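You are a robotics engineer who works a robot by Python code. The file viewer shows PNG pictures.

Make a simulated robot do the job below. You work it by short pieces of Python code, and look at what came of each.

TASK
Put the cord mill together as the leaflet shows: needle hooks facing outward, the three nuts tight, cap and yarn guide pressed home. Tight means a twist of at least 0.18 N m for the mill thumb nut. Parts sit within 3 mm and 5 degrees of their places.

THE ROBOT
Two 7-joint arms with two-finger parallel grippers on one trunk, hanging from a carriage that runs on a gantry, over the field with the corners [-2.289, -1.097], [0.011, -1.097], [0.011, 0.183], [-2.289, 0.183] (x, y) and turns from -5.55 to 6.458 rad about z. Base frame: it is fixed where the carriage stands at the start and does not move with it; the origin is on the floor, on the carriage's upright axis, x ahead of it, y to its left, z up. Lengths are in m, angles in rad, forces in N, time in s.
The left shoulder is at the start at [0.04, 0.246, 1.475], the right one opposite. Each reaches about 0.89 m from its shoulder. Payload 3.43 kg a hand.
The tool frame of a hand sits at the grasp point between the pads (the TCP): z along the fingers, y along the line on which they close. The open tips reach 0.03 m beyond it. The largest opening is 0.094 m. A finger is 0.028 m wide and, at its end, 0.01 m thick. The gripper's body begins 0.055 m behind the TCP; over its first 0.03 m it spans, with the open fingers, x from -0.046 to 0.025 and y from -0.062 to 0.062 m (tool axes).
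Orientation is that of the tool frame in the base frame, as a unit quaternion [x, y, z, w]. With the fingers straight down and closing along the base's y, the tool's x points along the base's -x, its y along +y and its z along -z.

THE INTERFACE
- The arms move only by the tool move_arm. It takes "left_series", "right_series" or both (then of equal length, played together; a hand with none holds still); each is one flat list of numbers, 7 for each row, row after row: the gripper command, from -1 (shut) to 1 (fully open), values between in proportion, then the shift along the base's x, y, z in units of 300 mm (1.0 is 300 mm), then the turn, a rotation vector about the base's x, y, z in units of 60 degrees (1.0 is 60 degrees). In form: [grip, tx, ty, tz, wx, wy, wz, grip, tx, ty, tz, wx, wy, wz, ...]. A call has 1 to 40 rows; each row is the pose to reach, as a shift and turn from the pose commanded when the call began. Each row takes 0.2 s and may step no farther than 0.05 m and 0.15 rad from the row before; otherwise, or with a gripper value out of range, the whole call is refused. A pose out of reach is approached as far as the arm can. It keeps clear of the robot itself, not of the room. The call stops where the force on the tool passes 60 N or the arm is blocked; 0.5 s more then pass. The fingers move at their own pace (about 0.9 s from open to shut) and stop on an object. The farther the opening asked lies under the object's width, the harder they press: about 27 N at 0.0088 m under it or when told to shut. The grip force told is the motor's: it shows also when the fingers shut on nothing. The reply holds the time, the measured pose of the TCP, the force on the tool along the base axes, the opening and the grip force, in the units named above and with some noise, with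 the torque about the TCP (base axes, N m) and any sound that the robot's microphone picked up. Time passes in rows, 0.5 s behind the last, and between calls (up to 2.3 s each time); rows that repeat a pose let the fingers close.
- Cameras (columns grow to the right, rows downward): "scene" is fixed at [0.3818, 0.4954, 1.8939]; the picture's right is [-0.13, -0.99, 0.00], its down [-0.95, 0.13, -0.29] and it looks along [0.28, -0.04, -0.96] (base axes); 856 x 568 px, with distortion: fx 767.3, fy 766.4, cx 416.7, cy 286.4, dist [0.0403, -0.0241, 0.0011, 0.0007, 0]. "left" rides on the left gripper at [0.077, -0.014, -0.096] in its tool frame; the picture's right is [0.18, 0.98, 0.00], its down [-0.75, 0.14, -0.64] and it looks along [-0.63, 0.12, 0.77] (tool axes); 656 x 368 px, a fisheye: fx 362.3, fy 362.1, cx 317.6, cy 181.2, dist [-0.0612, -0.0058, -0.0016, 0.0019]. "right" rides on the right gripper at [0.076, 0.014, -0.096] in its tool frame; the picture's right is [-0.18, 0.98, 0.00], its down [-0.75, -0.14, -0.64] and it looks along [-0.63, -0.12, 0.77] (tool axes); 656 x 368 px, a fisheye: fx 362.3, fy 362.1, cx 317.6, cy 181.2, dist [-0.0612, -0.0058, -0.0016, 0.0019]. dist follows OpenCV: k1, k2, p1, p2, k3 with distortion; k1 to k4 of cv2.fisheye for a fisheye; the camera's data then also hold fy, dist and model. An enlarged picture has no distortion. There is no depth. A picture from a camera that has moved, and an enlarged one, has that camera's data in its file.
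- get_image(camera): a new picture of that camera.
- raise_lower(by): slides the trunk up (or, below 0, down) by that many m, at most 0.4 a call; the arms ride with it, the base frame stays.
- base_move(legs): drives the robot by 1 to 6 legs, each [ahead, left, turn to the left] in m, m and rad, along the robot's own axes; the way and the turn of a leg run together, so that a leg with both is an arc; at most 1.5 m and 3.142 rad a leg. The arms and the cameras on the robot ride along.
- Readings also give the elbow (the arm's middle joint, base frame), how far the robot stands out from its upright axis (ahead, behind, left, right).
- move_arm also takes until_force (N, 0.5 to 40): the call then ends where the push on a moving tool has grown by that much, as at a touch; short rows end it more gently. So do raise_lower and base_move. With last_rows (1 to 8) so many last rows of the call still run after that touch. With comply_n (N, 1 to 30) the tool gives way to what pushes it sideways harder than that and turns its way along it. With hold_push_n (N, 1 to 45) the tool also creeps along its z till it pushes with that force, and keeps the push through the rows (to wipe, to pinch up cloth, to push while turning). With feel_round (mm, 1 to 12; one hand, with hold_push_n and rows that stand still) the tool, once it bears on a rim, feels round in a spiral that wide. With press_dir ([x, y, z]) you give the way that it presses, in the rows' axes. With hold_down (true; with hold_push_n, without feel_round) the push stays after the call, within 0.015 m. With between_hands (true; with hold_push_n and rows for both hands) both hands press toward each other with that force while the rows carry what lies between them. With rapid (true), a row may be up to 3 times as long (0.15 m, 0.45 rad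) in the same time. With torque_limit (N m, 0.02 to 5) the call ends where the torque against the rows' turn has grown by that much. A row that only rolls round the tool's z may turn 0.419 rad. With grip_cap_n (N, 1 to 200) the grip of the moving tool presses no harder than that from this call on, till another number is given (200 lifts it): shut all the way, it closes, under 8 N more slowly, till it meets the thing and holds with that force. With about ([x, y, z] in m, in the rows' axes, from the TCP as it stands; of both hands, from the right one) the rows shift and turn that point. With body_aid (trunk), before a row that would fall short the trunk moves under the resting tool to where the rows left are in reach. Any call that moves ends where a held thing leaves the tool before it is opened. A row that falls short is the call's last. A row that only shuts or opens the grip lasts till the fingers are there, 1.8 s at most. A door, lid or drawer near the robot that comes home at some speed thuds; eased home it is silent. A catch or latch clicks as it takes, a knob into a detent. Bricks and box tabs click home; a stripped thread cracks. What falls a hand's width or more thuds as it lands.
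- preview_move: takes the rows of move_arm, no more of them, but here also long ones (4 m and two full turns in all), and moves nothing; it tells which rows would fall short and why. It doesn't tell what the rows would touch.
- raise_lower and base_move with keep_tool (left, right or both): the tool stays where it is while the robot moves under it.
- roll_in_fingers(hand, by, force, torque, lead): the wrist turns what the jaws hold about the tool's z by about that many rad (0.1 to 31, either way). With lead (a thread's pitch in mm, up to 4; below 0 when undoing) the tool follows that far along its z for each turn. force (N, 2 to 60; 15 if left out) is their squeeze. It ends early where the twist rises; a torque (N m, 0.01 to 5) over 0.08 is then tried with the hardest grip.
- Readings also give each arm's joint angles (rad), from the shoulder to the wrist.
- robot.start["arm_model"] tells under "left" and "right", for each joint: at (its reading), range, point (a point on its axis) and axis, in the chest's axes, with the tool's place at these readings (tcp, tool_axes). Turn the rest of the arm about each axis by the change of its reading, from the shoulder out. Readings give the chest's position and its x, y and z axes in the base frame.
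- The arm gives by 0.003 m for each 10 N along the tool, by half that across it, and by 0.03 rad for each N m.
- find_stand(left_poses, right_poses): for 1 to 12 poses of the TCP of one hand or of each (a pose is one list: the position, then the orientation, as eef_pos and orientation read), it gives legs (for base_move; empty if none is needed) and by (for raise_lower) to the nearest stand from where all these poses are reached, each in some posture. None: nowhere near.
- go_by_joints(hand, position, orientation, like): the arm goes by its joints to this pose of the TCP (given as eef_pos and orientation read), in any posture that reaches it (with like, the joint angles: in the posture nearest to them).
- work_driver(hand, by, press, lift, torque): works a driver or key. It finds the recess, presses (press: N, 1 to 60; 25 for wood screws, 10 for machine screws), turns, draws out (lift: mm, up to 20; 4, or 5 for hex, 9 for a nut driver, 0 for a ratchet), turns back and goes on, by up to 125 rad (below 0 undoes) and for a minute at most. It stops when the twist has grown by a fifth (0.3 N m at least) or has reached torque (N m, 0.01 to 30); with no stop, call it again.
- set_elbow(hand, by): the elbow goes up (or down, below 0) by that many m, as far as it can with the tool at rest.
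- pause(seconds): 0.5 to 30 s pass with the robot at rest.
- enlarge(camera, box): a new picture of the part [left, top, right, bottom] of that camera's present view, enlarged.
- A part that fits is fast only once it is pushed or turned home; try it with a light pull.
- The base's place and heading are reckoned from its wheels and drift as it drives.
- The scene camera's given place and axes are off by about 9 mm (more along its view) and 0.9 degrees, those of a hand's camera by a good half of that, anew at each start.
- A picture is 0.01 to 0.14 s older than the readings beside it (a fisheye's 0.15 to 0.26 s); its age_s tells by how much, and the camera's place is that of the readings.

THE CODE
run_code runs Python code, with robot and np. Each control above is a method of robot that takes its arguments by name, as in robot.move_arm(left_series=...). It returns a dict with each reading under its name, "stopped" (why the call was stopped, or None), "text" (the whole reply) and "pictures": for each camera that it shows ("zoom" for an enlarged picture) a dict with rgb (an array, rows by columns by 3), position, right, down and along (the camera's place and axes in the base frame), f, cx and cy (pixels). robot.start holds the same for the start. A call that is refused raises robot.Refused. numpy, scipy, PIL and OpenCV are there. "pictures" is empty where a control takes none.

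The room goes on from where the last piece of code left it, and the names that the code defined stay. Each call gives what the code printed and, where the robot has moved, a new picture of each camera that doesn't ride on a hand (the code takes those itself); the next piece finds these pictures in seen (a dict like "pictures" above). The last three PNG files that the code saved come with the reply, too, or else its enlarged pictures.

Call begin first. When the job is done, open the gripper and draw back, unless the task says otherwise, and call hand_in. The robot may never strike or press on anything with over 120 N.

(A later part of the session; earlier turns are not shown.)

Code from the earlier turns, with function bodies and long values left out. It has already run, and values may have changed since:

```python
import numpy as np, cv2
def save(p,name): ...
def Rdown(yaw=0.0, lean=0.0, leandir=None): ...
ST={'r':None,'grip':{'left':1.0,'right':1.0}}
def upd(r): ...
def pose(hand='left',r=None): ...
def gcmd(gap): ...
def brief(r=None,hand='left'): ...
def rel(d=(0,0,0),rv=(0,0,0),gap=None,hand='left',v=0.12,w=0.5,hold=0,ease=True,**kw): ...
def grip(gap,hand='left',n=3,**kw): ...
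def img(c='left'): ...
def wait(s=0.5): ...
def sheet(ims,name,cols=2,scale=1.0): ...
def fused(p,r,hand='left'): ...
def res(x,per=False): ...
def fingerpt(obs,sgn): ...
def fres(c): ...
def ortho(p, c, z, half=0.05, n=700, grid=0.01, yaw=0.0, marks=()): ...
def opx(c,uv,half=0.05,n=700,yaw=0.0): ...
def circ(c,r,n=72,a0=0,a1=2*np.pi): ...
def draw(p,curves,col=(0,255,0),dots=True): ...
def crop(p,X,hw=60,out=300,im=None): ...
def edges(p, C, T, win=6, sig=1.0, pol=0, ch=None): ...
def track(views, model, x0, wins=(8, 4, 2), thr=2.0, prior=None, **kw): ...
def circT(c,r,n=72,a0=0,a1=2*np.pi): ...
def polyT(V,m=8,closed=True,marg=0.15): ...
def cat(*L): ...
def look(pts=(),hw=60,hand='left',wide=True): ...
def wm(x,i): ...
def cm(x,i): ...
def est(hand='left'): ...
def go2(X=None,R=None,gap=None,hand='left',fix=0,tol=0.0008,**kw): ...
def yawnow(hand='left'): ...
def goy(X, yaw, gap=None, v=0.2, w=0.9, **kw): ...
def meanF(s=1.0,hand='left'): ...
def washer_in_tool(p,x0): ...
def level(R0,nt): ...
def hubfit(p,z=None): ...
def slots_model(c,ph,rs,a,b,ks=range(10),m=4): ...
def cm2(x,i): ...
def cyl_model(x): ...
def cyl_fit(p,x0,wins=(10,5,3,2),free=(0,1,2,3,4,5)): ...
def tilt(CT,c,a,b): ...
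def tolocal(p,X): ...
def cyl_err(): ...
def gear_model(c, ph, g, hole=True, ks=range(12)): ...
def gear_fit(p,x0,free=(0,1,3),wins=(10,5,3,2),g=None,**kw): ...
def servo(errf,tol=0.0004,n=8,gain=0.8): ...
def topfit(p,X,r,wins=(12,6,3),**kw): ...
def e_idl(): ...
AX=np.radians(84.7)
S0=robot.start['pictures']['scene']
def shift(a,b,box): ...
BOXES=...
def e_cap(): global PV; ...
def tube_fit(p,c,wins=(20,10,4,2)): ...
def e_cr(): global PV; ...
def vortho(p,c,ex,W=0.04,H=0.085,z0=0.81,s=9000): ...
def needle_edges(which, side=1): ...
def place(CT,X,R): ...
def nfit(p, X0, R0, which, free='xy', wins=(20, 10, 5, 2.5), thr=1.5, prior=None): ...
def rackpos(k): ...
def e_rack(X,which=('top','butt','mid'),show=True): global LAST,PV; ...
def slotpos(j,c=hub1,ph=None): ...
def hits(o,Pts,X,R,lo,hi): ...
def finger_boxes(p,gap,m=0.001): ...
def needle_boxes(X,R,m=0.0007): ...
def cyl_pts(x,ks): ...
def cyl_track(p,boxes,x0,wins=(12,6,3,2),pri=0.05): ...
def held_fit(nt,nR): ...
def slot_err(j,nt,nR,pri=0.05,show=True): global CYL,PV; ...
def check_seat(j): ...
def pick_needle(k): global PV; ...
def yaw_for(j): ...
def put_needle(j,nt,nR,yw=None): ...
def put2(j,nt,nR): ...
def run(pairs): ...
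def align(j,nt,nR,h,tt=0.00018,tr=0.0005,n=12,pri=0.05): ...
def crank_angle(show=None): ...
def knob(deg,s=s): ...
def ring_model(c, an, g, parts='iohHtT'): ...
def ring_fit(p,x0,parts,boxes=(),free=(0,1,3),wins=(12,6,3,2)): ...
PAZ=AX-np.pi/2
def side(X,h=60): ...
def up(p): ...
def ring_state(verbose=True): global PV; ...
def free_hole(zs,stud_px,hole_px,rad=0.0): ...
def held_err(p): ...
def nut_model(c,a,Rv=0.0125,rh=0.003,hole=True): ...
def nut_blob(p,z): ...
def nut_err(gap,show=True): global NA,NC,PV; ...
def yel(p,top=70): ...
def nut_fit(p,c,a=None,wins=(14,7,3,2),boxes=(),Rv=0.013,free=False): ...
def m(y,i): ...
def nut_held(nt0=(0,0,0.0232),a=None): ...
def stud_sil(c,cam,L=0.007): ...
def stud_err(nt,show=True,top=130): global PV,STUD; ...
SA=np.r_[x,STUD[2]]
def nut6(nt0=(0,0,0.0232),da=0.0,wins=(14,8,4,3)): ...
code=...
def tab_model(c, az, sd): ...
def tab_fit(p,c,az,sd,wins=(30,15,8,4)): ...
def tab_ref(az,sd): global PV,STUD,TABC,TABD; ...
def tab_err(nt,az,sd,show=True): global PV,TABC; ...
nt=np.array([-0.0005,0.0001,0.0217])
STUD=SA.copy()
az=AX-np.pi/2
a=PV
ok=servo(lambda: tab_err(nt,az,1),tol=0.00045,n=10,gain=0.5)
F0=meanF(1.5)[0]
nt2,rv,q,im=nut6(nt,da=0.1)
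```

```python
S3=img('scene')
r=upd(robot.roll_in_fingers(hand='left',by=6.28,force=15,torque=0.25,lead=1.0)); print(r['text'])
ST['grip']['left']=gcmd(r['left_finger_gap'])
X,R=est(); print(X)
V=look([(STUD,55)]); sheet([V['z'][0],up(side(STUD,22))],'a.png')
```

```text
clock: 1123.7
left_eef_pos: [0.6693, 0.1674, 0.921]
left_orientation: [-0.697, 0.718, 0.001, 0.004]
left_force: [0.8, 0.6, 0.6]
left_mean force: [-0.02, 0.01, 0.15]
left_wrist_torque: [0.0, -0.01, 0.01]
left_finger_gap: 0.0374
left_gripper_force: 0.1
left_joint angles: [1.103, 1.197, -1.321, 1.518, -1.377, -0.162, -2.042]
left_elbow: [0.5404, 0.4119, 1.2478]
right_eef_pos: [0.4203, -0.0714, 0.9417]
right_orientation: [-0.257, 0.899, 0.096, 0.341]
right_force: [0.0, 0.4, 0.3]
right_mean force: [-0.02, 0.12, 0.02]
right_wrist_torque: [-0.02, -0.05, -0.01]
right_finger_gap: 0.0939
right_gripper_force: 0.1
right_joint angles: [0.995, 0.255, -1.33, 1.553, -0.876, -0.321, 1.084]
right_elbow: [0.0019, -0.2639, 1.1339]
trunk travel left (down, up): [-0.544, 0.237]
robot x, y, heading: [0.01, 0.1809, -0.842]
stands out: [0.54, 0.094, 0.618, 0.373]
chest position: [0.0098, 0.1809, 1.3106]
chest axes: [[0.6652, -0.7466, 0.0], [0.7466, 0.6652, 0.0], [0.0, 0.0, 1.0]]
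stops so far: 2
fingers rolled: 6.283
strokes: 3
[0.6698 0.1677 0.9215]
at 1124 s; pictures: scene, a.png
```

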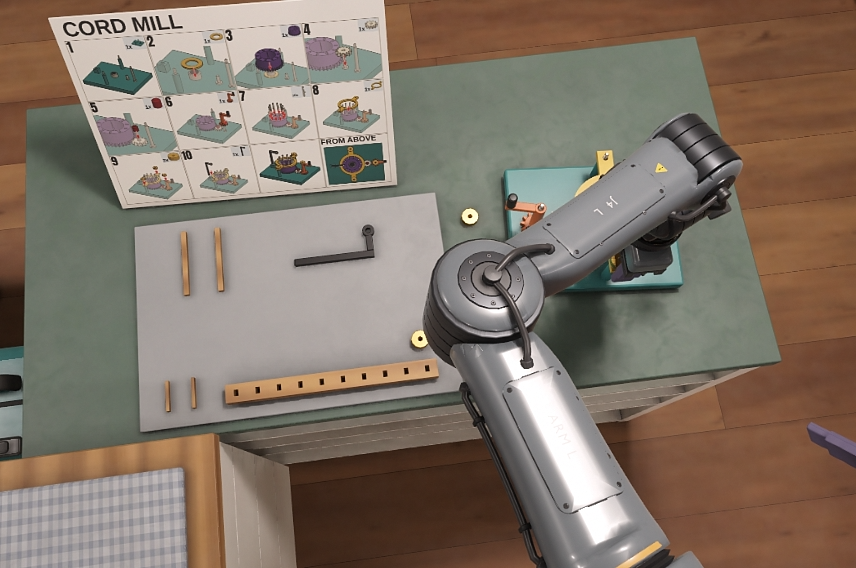

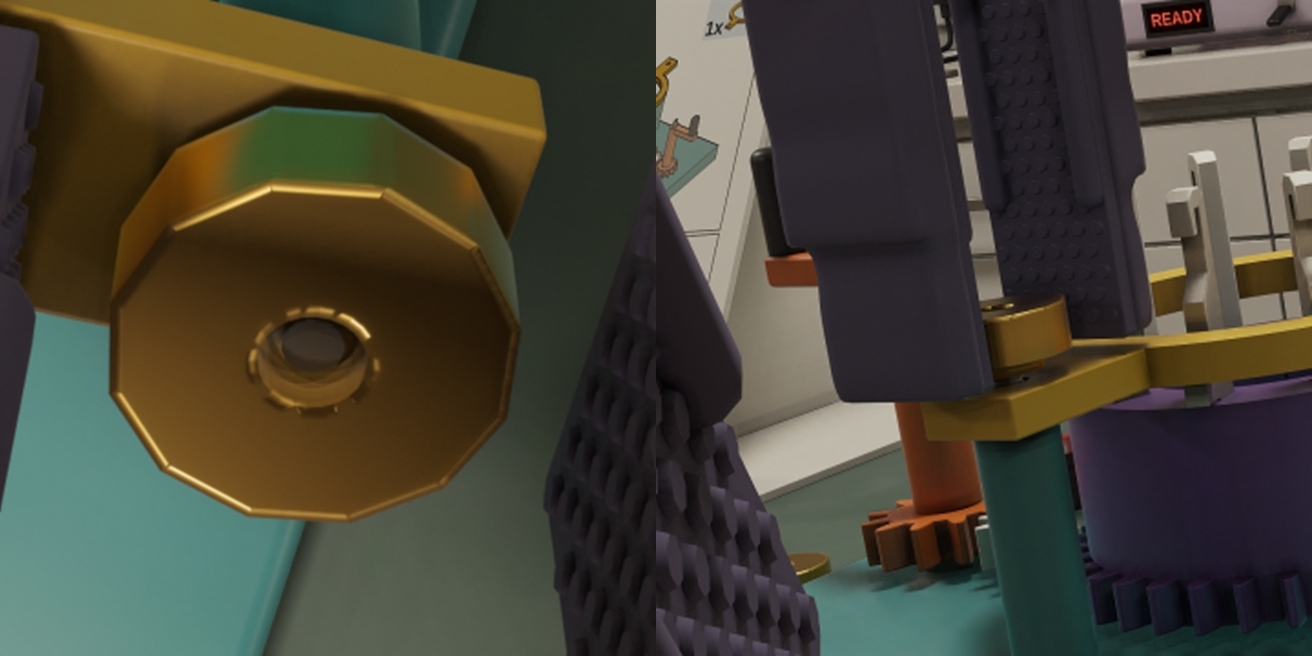

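```python
def tail(r): return ' | '.join(l for l in r['text'].split('\n') if not l.startswith(('right_','chest a','stands','trunk','robot x','left_elbow','left_orient')))
r=upd(robot.roll_in_fingers(hand='left',by=25,force=15,torque=0.25,lead=1.0)); print(tail(r))
ST['grip']['left']=gcmd(r['left_finger_gap'])
X,R=est(); print(X)
V=look([(STUD,55)]); sheet([V['z'][0],up(side(STUD,22))],'a.png')
S4=img('scene')
for k in ('cFL','cNL'): print(k,shift(S0,S4,BOXES[k]))
```

```text
clock: 1181.7 | left_eef_pos: [0.6696, 0.1686, 0.9174] | left_force: [0.1, 0.8, -0.6] | left_mean force: [-0.01, 0.49, -0.01] | left_wrist_torque: [0.01, 0.04, -0.05] | left_finger_gap: 0.037 | left_gripper_force: 0.1 | left_joint angles: [0.885, 1.173, -1.019, 1.508, -1.45, -0.253, -2.613] | chest position: [0.0103, 0.1809, 1.308] | stops so far: 2 | fingers rolled: 12.392 | strokes: 6 | stopped: it turns too hard, or the strokes slip, at about 0.21 N m
[0.6705 0.168  0.9184]
cFL (array([0.0447, 0.0149], dtype=float32), 0.999)
Traceback (most recent call last):
  File "code139", line 7, in <module>
    for k in ('cFL','cNL'): print(k,shift(S0,S4,BOXES[k]))
                                    ~~~~~^^^^^^^^^^^^^^^^
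  File "code53", line 5, in shift
    w=np.eye(2,3,dtype=np.float32); cc,w=cv2.findTransformECC(A,B,w,cv2.MOTION_TRANSLATION,(3,100,1e-6)); return w[:,2],round(cc,3)
                                         ~~~~~~~~~~~~~~~~~~~~^^^^^^^^^^^^^^^^^^^^^^^^^^^^^^^^^^^^^^^^^^^
cv2.error: OpenCV(4.12.0) /io/opencv/modules/video/src/ecc.cpp:589: error: (-7:Iterations do not converge) The algorithm stopped before its convergence. The correlation is going to be minimized. Images may be uncorrelated or non-overlapped in function 'findTransformECC'
at 1182 s; pictures: scene, a.png
```

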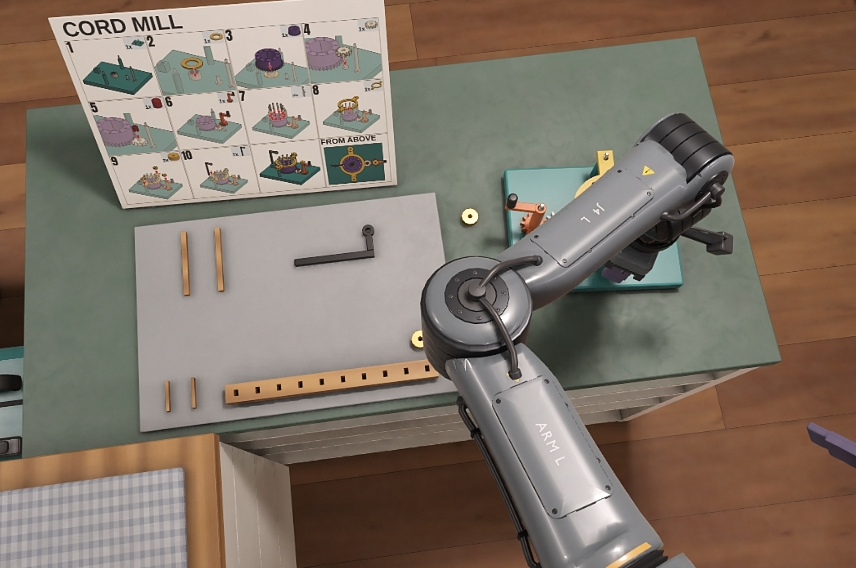

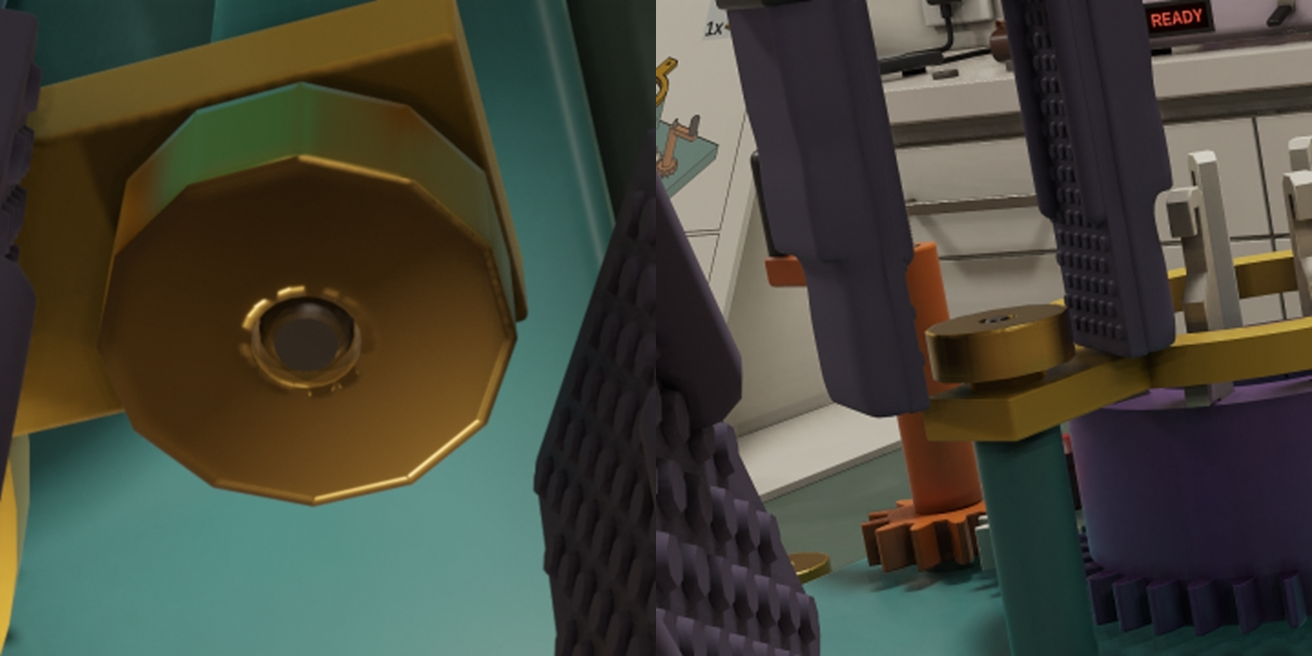

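```python
a=side(STUD+[0,0,-0.008],16); im=up(a); im=im['rgb'] if isinstance(im,dict) else im
big=cv2.resize(im[250:500,220:520],None,fx=4,fy=4,interpolation=cv2.INTER_CUBIC)
save(np.clip((big/255.)**0.7*300,0,255).astype(np.uint8),'a.png'); print(a['position'],a['f'])
p=V['z'][0]
c,an,q,C=nut_fit(p,np.r_[STUD[:2],0.898],free=True,wins=(25,12,6,3)); print(c,q)
```

```text
[ 0.3092 -0.1231  0.9635] 2447.2
[0.6712 0.1689 0.8962] (48, 0.625, 0.3595043465703063)
at 1182 s; pictures: a.png
```

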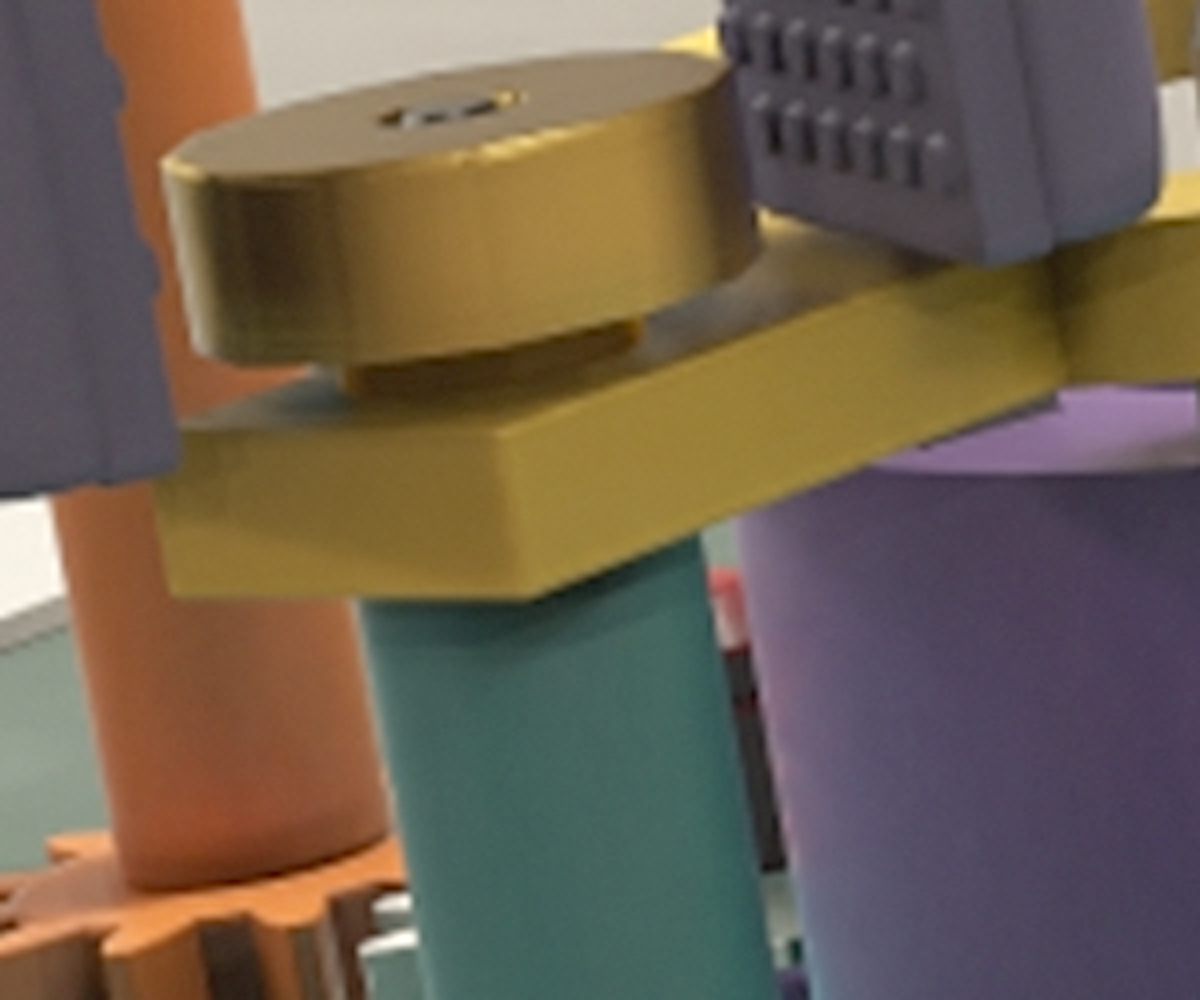

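```python
s=open('h20.py').read().replace('0.01335','0.0130').replace('0.01275','0.0125').replace('0.0096','0.0087'); open('h20.py','w').write(s); exec(s)
code='''
def tq(n=4):
    T=[]
    for i in range(n): r=wait(0.5); T.append(r['left_wrist_torque'][2])
    return float(np.mean(T)),np.array(r.get('left_mean force',r['left_force']))
'''
exec(code); open('h20.py','a').write(code)
r=rel([0,0,0.001],[0,0,1.9],w=0.8,hold=1); print(brief())
NC=np.r_[0.670,0.168,0.8985]
V=look([(NC,50)],wide=False); p=V['z'][0]; NC,NA,q,C=nut_fit(p,NC,wins=(25,12,6,3)); print(NC,np.degrees(NA),q,tolocal(p,NC)); save(draw(p,[C]),'a.png')
print(tq(6))
```

```text
t1186.5 X[0.669  0.1679 0.9191] yaw166.8 z[-0.003  0.012 -1.   ] F[-0.1, -0.9, 0.4] T[-0.01, -0.03, 0.01] gap0.037 gf0.1 q[ 1.09  1.19 -1.31  1.51 -1.39 -0.16 -0.68] el[0.54 0.41 1.25] ch1.309 | left joints allow a turn about the tool's z of: [2.269, -3.665] / stops so far: 2
[0.67   0.1682 0.8985] 10.783778090744045 (28, 1.0, 0.16039247139988505) [0.0003 0.0004 0.0209]
(-0.0033333333333333335, array([-0.05, -0.52, -0.24]))
at 1190 s; pictures: scene, a.png
```

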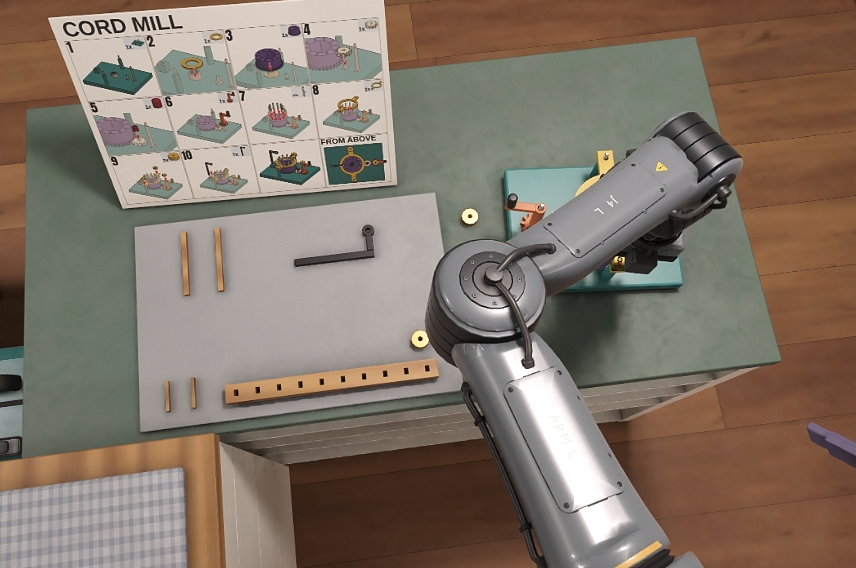

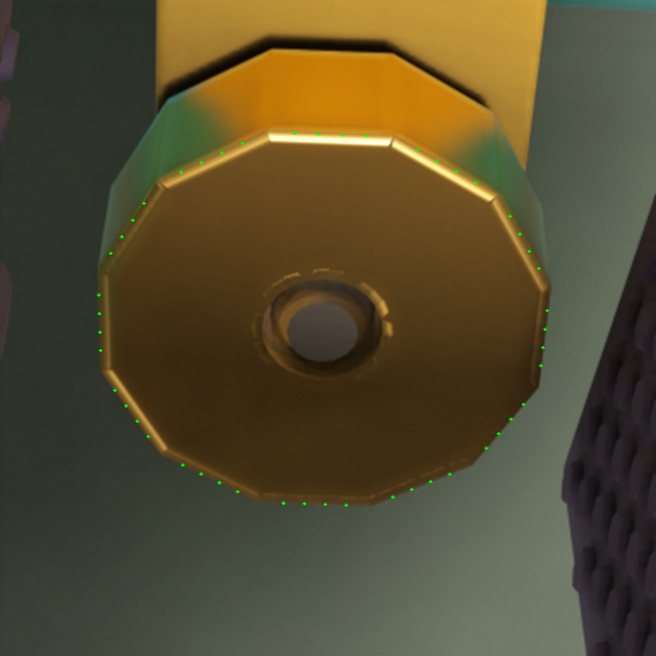

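```python
r=rel([0,0,0],[0,0,0.15],hold=1)
r=grip(0.029,n=2); r=grip(0.0,n=5,grip_cap_n=200); print(brief())
T0,F=tq(4); print('start',T0,F)
def yawd(): 
    R=pose('left')[1]; return np.degrees(np.arctan2(-R[0,1],R[1,1]))
def nut_angle():
    V=look([(NC,50)],wide=False); p=V['z'][0]; c,a,q,C=nut_fit(p,NC,wins=(14,7,3),boxes=finger_boxes(p,ST['r']['left_finger_gap'],m=0.0005)); return np.degrees(a)%30,q,draw(p,[C])
print(nut_angle()[:2])
for i in range(12):
    r=rel([0,0,0],[0,0,-0.035],hold=1); snd=[l for l in r['text'].split('\n') if 'sound' in l or 'heard' in l]
    T,F=tq(4); print(i,'yaw %.1f'%yawd(),'T %.3f'%T,F,ST['r']['left_finger_gap'],snd)
    if abs(T)>0.255 or snd: break
a,q,im=nut_angle(); print(a,q); save(im,'a.png')
```

```text
t1193.3 X[0.6677 0.1668 0.9194] yaw175.8 z[-0.008  0.012 -1.   ] F[1.3, -1.2, 0.1] T[0.0, 0.0, -0.02] gap0.0245 gf26.4 q[ 1.11  1.19 -1.34  1.51 -1.38 -0.15 -0.52] el[0.54 0.41 1.25] ch1.3118 | left joints allow a turn about the tool's z of: [2.443, -3.491] / stops so far: 2
start -0.0225 [-0.02 -1.37  1.15]
(np.float64(10.491123035166803), (24, 0.7916666666666666, 0.23823549423674462))
0 yaw 173.5 T 0.077 [-2.76  0.72  2.  ] 0.0245 []
1 yaw 171.6 T 0.070 [-2.05 -1.15  1.26] 0.0245 []
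2 yaw 169.7 T 0.075 [-0.39 -2.27  1.25] 0.0244 []
3 yaw 167.7 T 0.070 [ 0.49 -3.2   0.28] 0.0244 []
4 yaw 165.4 T 0.045 [-0.26 -2.7   0.31] 0.0248 []
5 yaw 163.4 T 0.005 [ 1.35 -1.78  0.26] 0.0243 []
6 yaw 161.4 T -0.015 [-0.17 -2.7   0.76] 0.0246 []
7 yaw 159.4 T 0.000 [ 0.23 -2.77  0.79] 0.0243 []
8 yaw 157.3 T -0.020 [ 0.13 -2.46  0.43] 0.0239 []
9 yaw 155.4 T -0.033 [-0.65 -2.35  0.28] 0.0232 []
10 yaw 153.5 T -0.008 [-0.23 -2.74  1.32] 0.0232 []
11 yaw 151.5 T 0.068 [-1.28 -1.94  2.96] 0.0231 []
8.04465386856661 (21, 0.7619047619047619, 0.19751580191260776)
at 1227 s; pictures: scene, a.png
```

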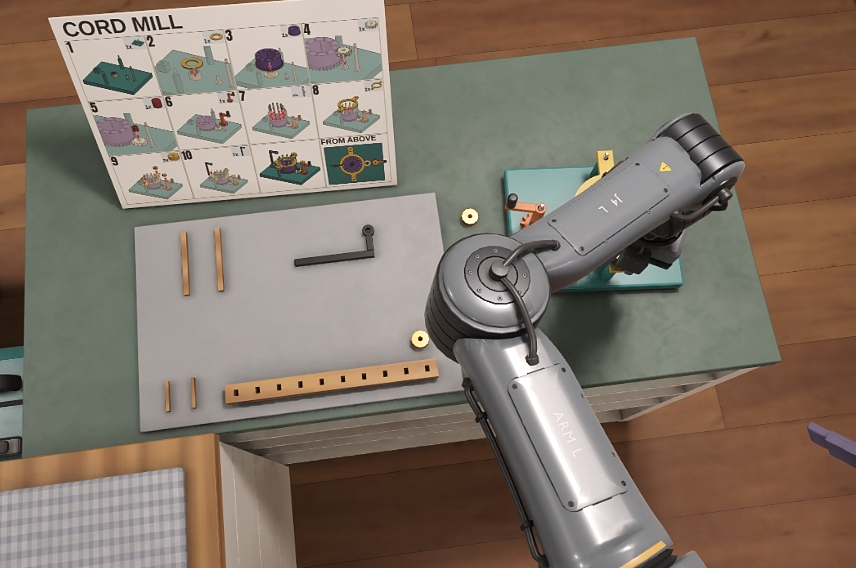

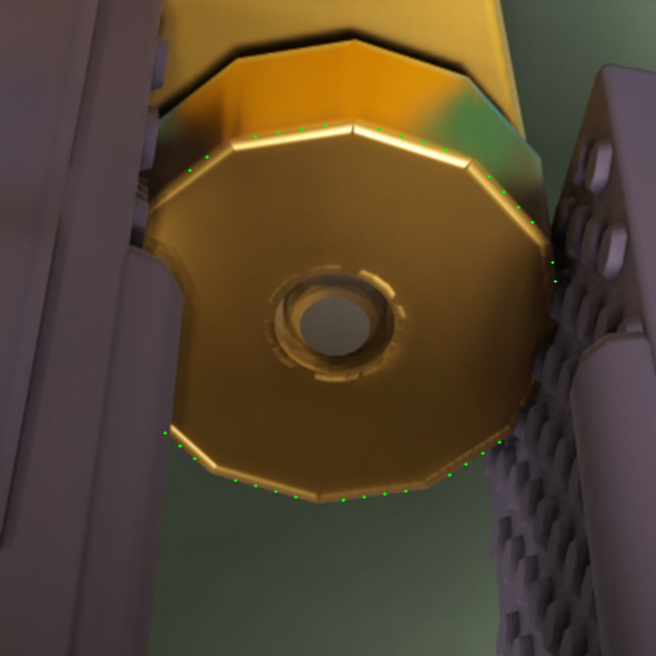

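```python
r=grip(0.034,n=3)
r=rel([0,0,0],[0,0,1.6],w=0.8,hold=1); print(brief())
V=look([(NC,50)],wide=False); p=V['z'][0]; NC,NA,q,C=nut_fit(p,NC,wins=(25,12,6,3)); print(NC,np.degrees(NA)%30,q,tolocal(p,NC))
r=grip(0.0,n=5); print(brief()); print(nut_angle()[:2])
r=rel([0,0,0],[0,0,-0.8],w=0.5,ease=False,torque_limit=0.25); print(brief())
a,q,im=nut_angle(); print(a,q); save(im,'a.png')
```

```text
t1232.4 X[0.6692 0.1667 0.9199] yaw-117.1 z[-0.013 -0.001 -1.   ] F[0.2, 0.9, -0.4] T[0.01, -0.01, -0.05] gap0.0345 gf0.0 q[ 1.05  1.19 -1.25  1.5  -1.4  -0.16  0.63] el[0.54 0.41 1.24] ch1.3087 | left joints allow a turn about the tool's z of: [3.665, -2.269] / stops so far: 2
[0.6695 0.1664 0.8985] 7.7031254106684495 (38, 0.7894736842105263, 0.3160715098335079) [-0.0001  0.0008  0.0211]
t1234.5 X[0.6694 0.1671 0.9193] yaw-117.2 z[-0.012 -0.003 -1.   ] F[2.7, -2.1, -0.7] T[-0.12, -0.08, 0.0] gap0.0234 gf27.4 q[ 1.04  1.19 -1.25  1.5  -1.39 -0.16  0.63] el[0.54 0.41 1.24] ch1.3087 | left joints allow a turn about the tool's z of: [3.665, -2.269] / stops so far: 2
(np.float64(7.666374933699191), (21, 0.6666666666666666, 0.3068882639776648))
t1236.0 X[0.6696 0.1672 0.9194] yaw-123.8 z[-0.011 -0.001 -1.   ] F[-0.2, -0.6, -0.2] T[0.02, -0.02, -0.16] gap0.0234 gf26.8 q[ 1.09  1.19 -1.3   1.5  -1.38 -0.15  0.52] el[0.54 0.41 1.24] ch1.3083 STOP:stopped in row 3 (left hand): the torque grew by the amount asked; the commanded pose is now the measured one | left joints allow a turn about the tool's z of: [3.491, -2.443] / stops so far: 2 / stopped in row 3 (left hand): the torque grew by the amount asked; the commanded pose is now the measured one
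3.5982795642193124 (20, 0.95, 0.17545847948712456)
at 1236 s; pictures: scene, a.png
```

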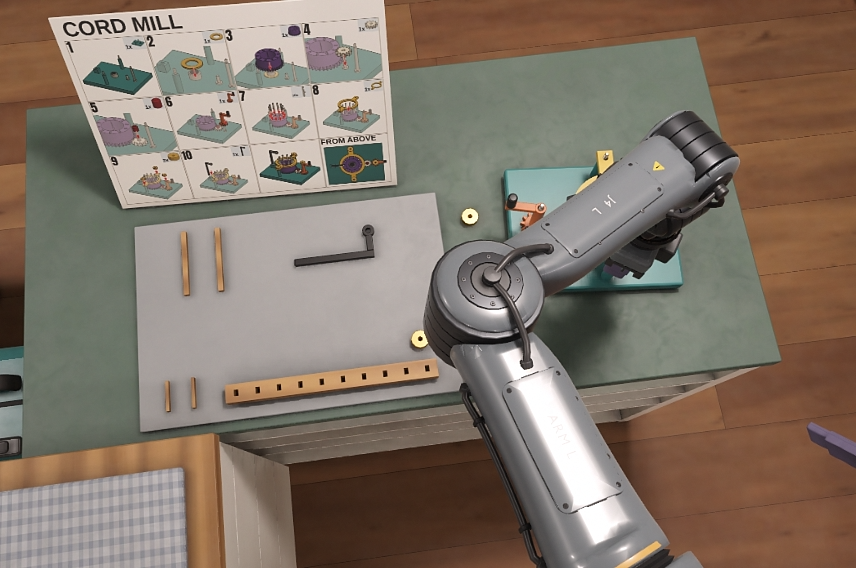

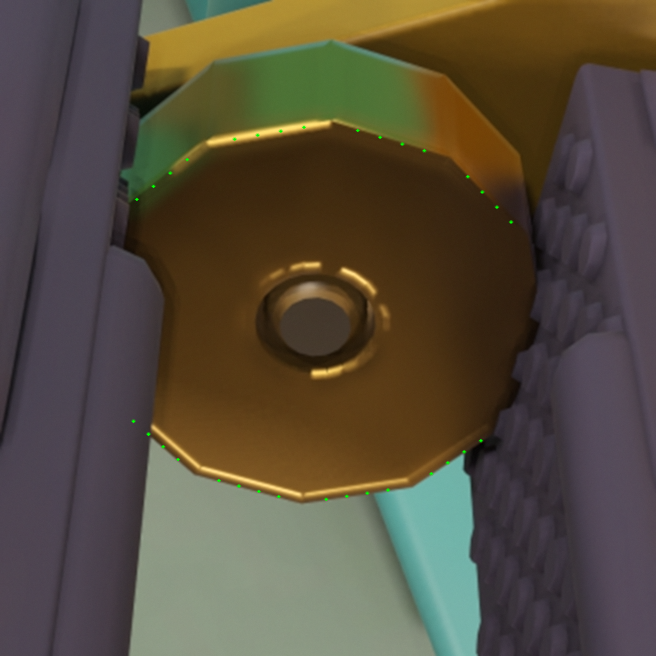

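```python
code='''
def nut_probe(lim,w=0.25,ang=0.35,off=9.0):
    # open, set the jaws a little ahead of their best seat, shut, turn clockwise with a torque limit
    global NC,NA
    r=grip(0.034,n=3)
    V=look([(NC,50)],wide=False); p=V['z'][0]; c,a0,q,C=nut_fit(p,NC,wins=(25,12,6,3)); a0=np.degrees(a0)%30
    d=(a0+15+off-(yawd()+90)+8)%30-8
    e=c-(p['X']+p['R'][:,2]*tolocal(p,c)[2]); e[2]=0
    r=rel(e*0.7 if np.linalg.norm(e)>0.0007 else [0,0,0],[0,0,np.radians(d)],hold=1)
    r=grip(0.0,n=5); g=r['left_finger_gap']; T0=tq(2)[0]; y0=yawd()
    r=rel([0,0,0],[0,0,-ang],w=w,ease=False,torque_limit=lim); st=r['stopped']; T1=r['left_wrist_torque'][2]; y1=yawd()
    snd=[l for l in r['text'].split('\\n') if 'sound' in l or 'heard' in l or 'crack' in l]
    r=grip(0.034,n=3)
    V=look([(NC,50)],wide=False); p=V['z'][0]; c,a1,q,C=nut_fit(p,NC,wins=(25,12,6,3)); a1=np.degrees(a1)%30
    print('limit',lim,'gap',g,'T0 %.2f'%T0,'hit' if st else 'NOT hit','hand turned %.1f'%((y1-y0+180)%360-180),'T after',T1,'nut %.1f -> %.1f (%.1f)'%(a0,a1,(a1-a0+20)%30-20),snd)
    return bool(st),(a1-a0+20)%30-20
'''
exec(code); open('h20.py','a').write(code)
nut_probe(0.18); nut_probe(0.22)
save(look([(NC,50)],wide=False)['z'][0],'a.png')
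```

```text
limit 0.18 gap 0.0231 T0 0.02 hit hand turned -1.5 T after -0.08 nut 3.9 -> 3.4 (-0.5) []
limit 0.22 gap 0.0234 T0 -0.01 hit hand turned -1.5 T after -0.11 nut 3.5 -> 1.9 (-1.6) []
at 1251 s; pictures: scene, a.png
```

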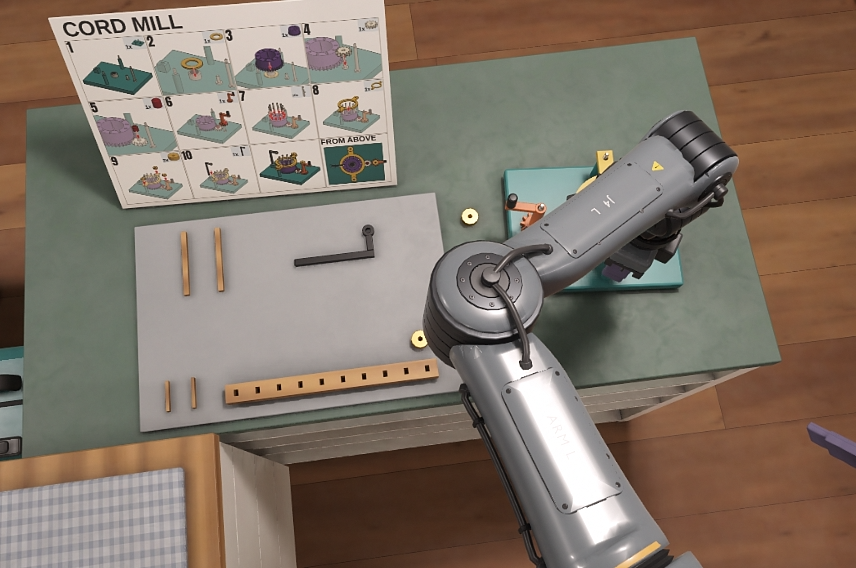

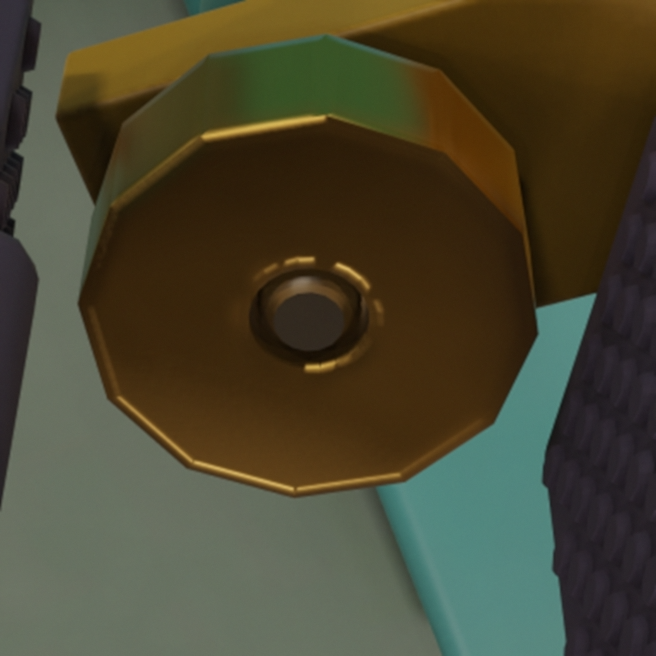

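```python
nut_probe(0.27); nut_probe(0.2)
save(up(side(STUD,22)),'a.png'); print(brief())
```

```text
limit 0.27 gap 0.0231 T0 -0.01 hit hand turned -6.6 T after -0.04 nut 2.1 -> 26.7 (-5.3) []
limit 0.2 gap 0.0232 T0 -0.04 hit hand turned -1.5 T after -0.1 nut 26.7 -> 26.4 (-0.3) []
t1265.0 X[0.6696 0.1672 0.9195] yaw-130.5 z[-0.012 -0.003 -1.   ] F[-0.2, -0.3, -0.3] T[0.01, 0.0, 0.02] gap0.0342 gf0.0 q[ 1.08  1.2  -1.29  1.5  -1.38 -0.15  0.4 ] el[0.54 0.41 1.25] ch1.3083 | stops so far: 2
at 1265 s; pictures: scene, a.png
```

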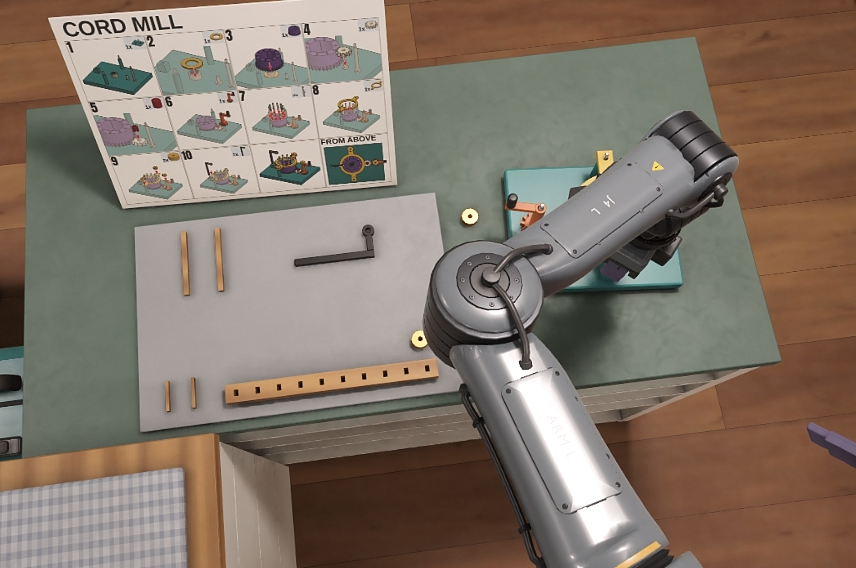

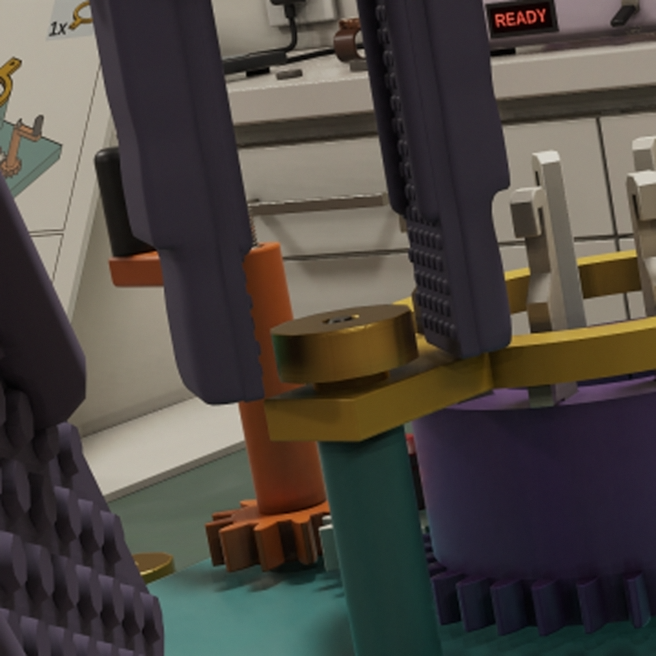

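```python
r=upd(robot.raise_lower(by=0.04,until_force=4)); r=rel([0,0,1.0-est()[0][2]])
r=goy([0.615,0.452,1.0],-0.3,gap=0.036); print(brief())
r=rel([0,0,-0.09],v=0.08); print(brief())
N3=np.array([0.61,0.452,0.820])
V=look([(N3,55)]); p=V['z'][0]; c,s=nut_blob(p,0.820); print(c,s)
NC,NA,q,C=nut_fit(p,c); print(NC,np.degrees(NA),q, nut_fit(p,c,free=True)[:3])
sheet([draw(p,[C]),V['w']],'a.png')
```

```text
t1273.4 X[0.616  0.4525 1.0019] yaw-17.1 z[ 0.003 -0.005 -1.   ] F[0.0, -0.3, -0.6] T[-0.02, 0.02, 0.02] gap0.0359 gf0.1 q[ 1.16  1.97 -1.6   1.87 -1.13  0.03  2.02] el[0.4  0.6  1.39] ch1.3456 | left joints allow a turn about the tool's z of: [5.061, -1.047] / stops so far: 2
t1275.0 X[0.615  0.4521 0.9096] yaw-17.1 z[ 0.002 -0.002 -1.   ] F[-1.3, -0.8, 1.2] T[-0.02, -0.03, -0.01] gap0.0359 gf0.0 q[ 1.09  1.82 -1.82  1.75 -0.85  0.    2.02] el[0.44 0.58 1.36] ch1.3456 | left joints allow a turn about the tool's z of: [5.061, -1.047] / stops so far: 2
[0.6109 0.4511 0.82  ] [0.0257 0.0257]
[0.611  0.4511 0.82  ] 5.422976721708454 (24, 0.9583333333333334, 0.3027774216575158) (array([0.6105, 0.4511, 0.8214]), np.float64(0.39437003292919376), (48, 1.0, 0.24024078751496303))
at 1275 s; pictures: scene, a.png
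```

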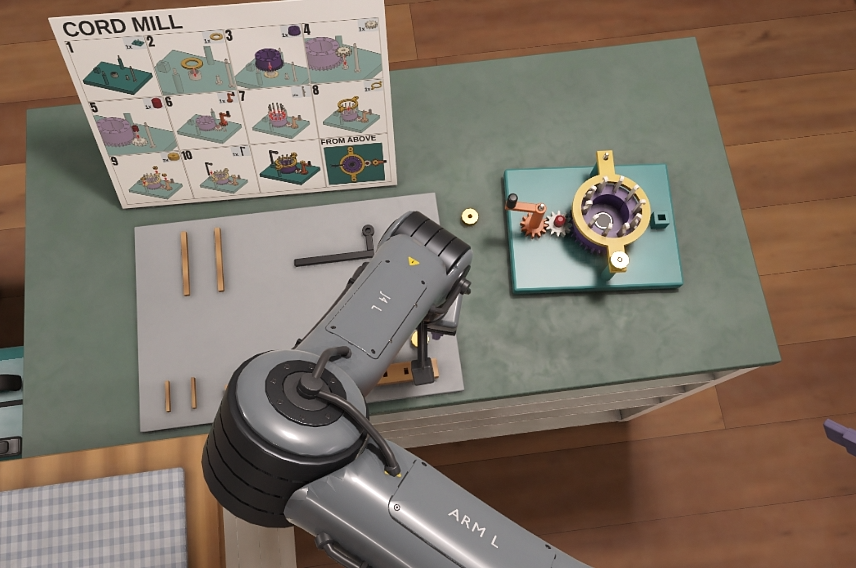

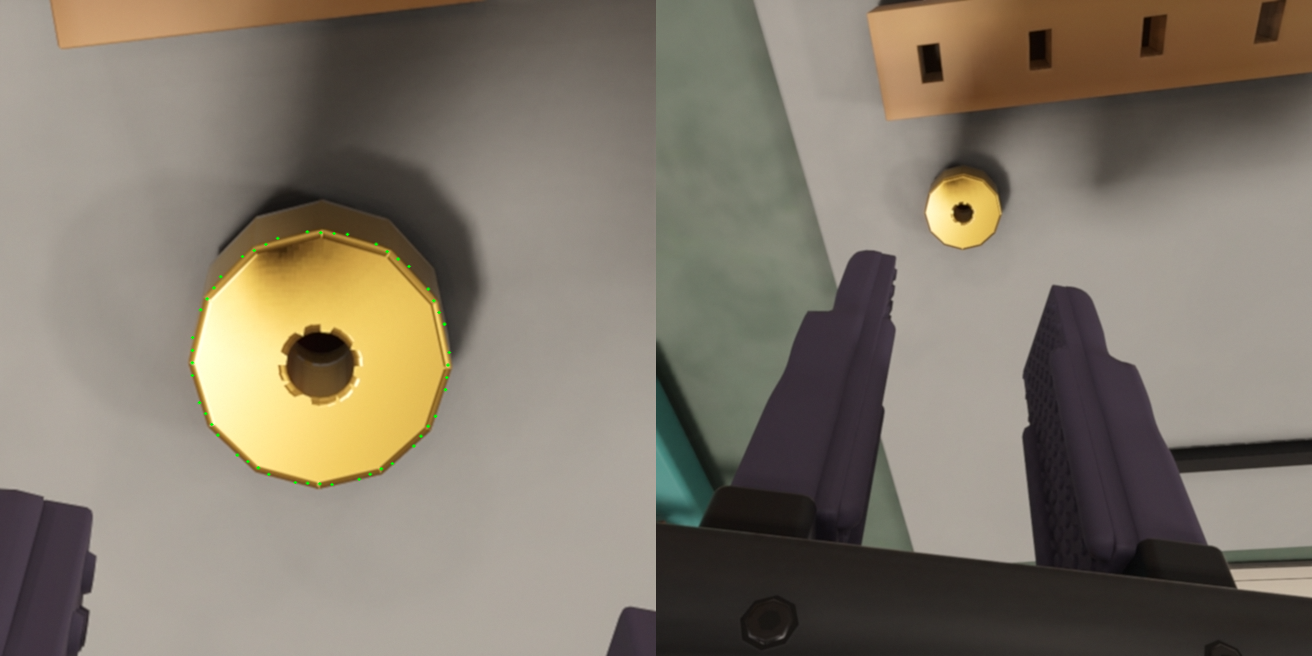

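```python
NC=np.array([0.6109,0.4511,0.8205]); NA=0.394
yw=NA+np.pi/12-np.pi/2
while yw<-0.45: yw+=np.pi/6
print(np.degrees(yw))
r=go2([NC[0],NC[1],0.862],Rdown(yw),v=0.06,fix=1); print(brief())
def xonly():
    e=nut_err(0.036); R=pose('left')[1]; t=R.T@e
    return e if abs(t[1])>0.001 else R[:,0]*t[0]
print(servo(xonly,tol=0.0004,gain=0.6))
r=upd(robot.raise_lower(by=0.8405-est()[0][2],until_force=4)); print(brief())
e=nut_err(0.036); save(PV,'a.png')
```

```text
-22.425462871845564
t1277.3 X[0.6112 0.4506 0.8631] yaw-22.6 z[-0.003 -0.004 -1.   ] F[-0.3, 0.4, -0.3] T[-0.02, -0.02, -0.02] gap0.0359 gf0.1 q[ 1.03  1.72 -1.91  1.66 -0.7   0.01  1.95] el[0.46 0.55 1.35] ch1.3456 | left joints allow a turn about the tool's z of: [4.887, -1.047] / stops so far: 2
  nut [0.6102 0.4502 0.8205] 22.5 (42, 0.7380952380952381, 0.35818985389039026) err tool [ 1.62 -0.04  0.  ] tilt [-0.003 -0.003] z 0.8630
  nut [0.6106 0.452  0.8205] 22.6 (34, 0.8235294117647058, 0.17688811548960334) err tool [ 0.22  0.28 -0.  ] tilt [-0.003 -0.003] z 0.8635
True
t1280.9 X[0.6116 0.4518 0.8397] yaw-22.6 z[-0.003 -0.004 -1.   ] F[1.3, -0.3, 0.5] T[-0.01, -0.01, 0.0] gap0.0359 gf0.0 q[ 1.1   1.71 -1.97  1.66 -0.7   0.    1.95] el[0.46 0.56 1.33] ch1.3275 | stops so far: 2
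  nut [0.6097 0.4522 0.8205] 22.5 (34, 0.6176470588235294, 0.5825602609652836) err tool [1.63 0.46 0.  ] tilt [-0.004 -0.003] z 0.8398
at 1281 s; pictures: scene, a.png
```

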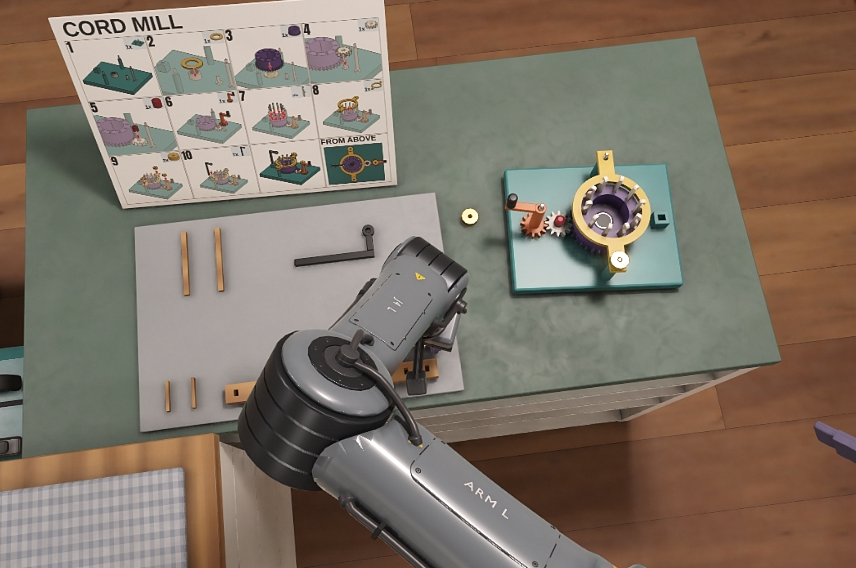

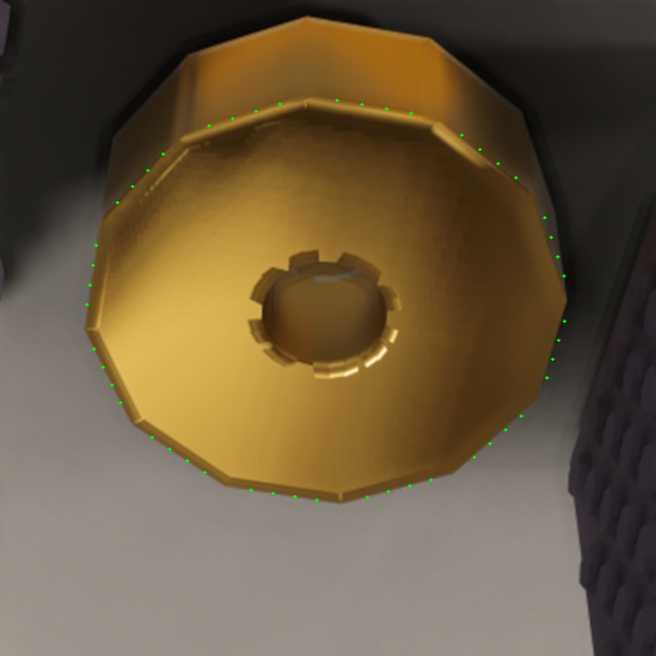

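```python
r=upd(robot.raise_lower(by=0.001))
ok=servo(xonly,tol=0.00045,gain=0.6); print(ok,brief())
zg=est()[0][2]; print(zg)
if ok and 0.8395<zg<0.8425:
    r=grip(0.029,n=2); r=grip(0.0,n=4); print(brief()); zg=est()[0][2]; print(zg)
    r=upd(robot.raise_lower(by=0.025))
    nt,rv,q,im=nut6((0,0,zg-0.8203)); print(nt,np.degrees(rv),q); save(im,'a.png')
```

```text
nut [0.6107 0.4517 0.8205] 22.9 (40, 0.65, 0.37329413859442573) err tool [1.18 0.33 0.  ] tilt [-0.004 -0.003] z 0.8413
  nut [0.6103 0.4515 0.8205] 22.5 (35, 0.6857142857142857, 0.5911964206478408) err tool [ 1.08  0.53 -0.  ] tilt [-0.003 -0.004] z 0.8403
  nut [0.6104 0.4519 0.8205] 23.2 (38, 0.6578947368421053, 0.6002763748418014) err tool [-0.07  0.69 -0.  ] tilt [-0.003 -0.003] z 0.8404
True t1284.6 X[0.6094 0.4522 0.8411] yaw-22.6 z[-0.003 -0.004 -1.   ] F[0.0, 0.0, -0.3] T[-0.03, 0.04, 0.03] gap0.0359 gf0.1 q[ 1.09  1.72 -1.97  1.66 -0.7   0.    1.95] el[0.46 0.56 1.33] ch1.3274 | stops so far: 2
0.8404498983842771
t1287.0 X[0.6094 0.4522 0.8412] yaw-22.6 z[-0.003 -0.004 -1.   ] F[0.0, -0.5, -0.1] T[-0.03, -0.02, 0.01] gap0.0239 gf27.4 q[ 1.09  1.72 -1.97  1.66 -0.7   0.    1.95] el[0.46 0.56 1.33] ch1.3274 | left joints allow a turn about the tool's z of: [4.887, -1.047] / stops so far: 2
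0.8405495744834954
[ 0.0002 -0.0004  0.0199] [ 0.7971  0.2594 -1.1531] (34, 0.875, 0.20030405142856766)
at 1289 s; pictures: scene, a.png
```

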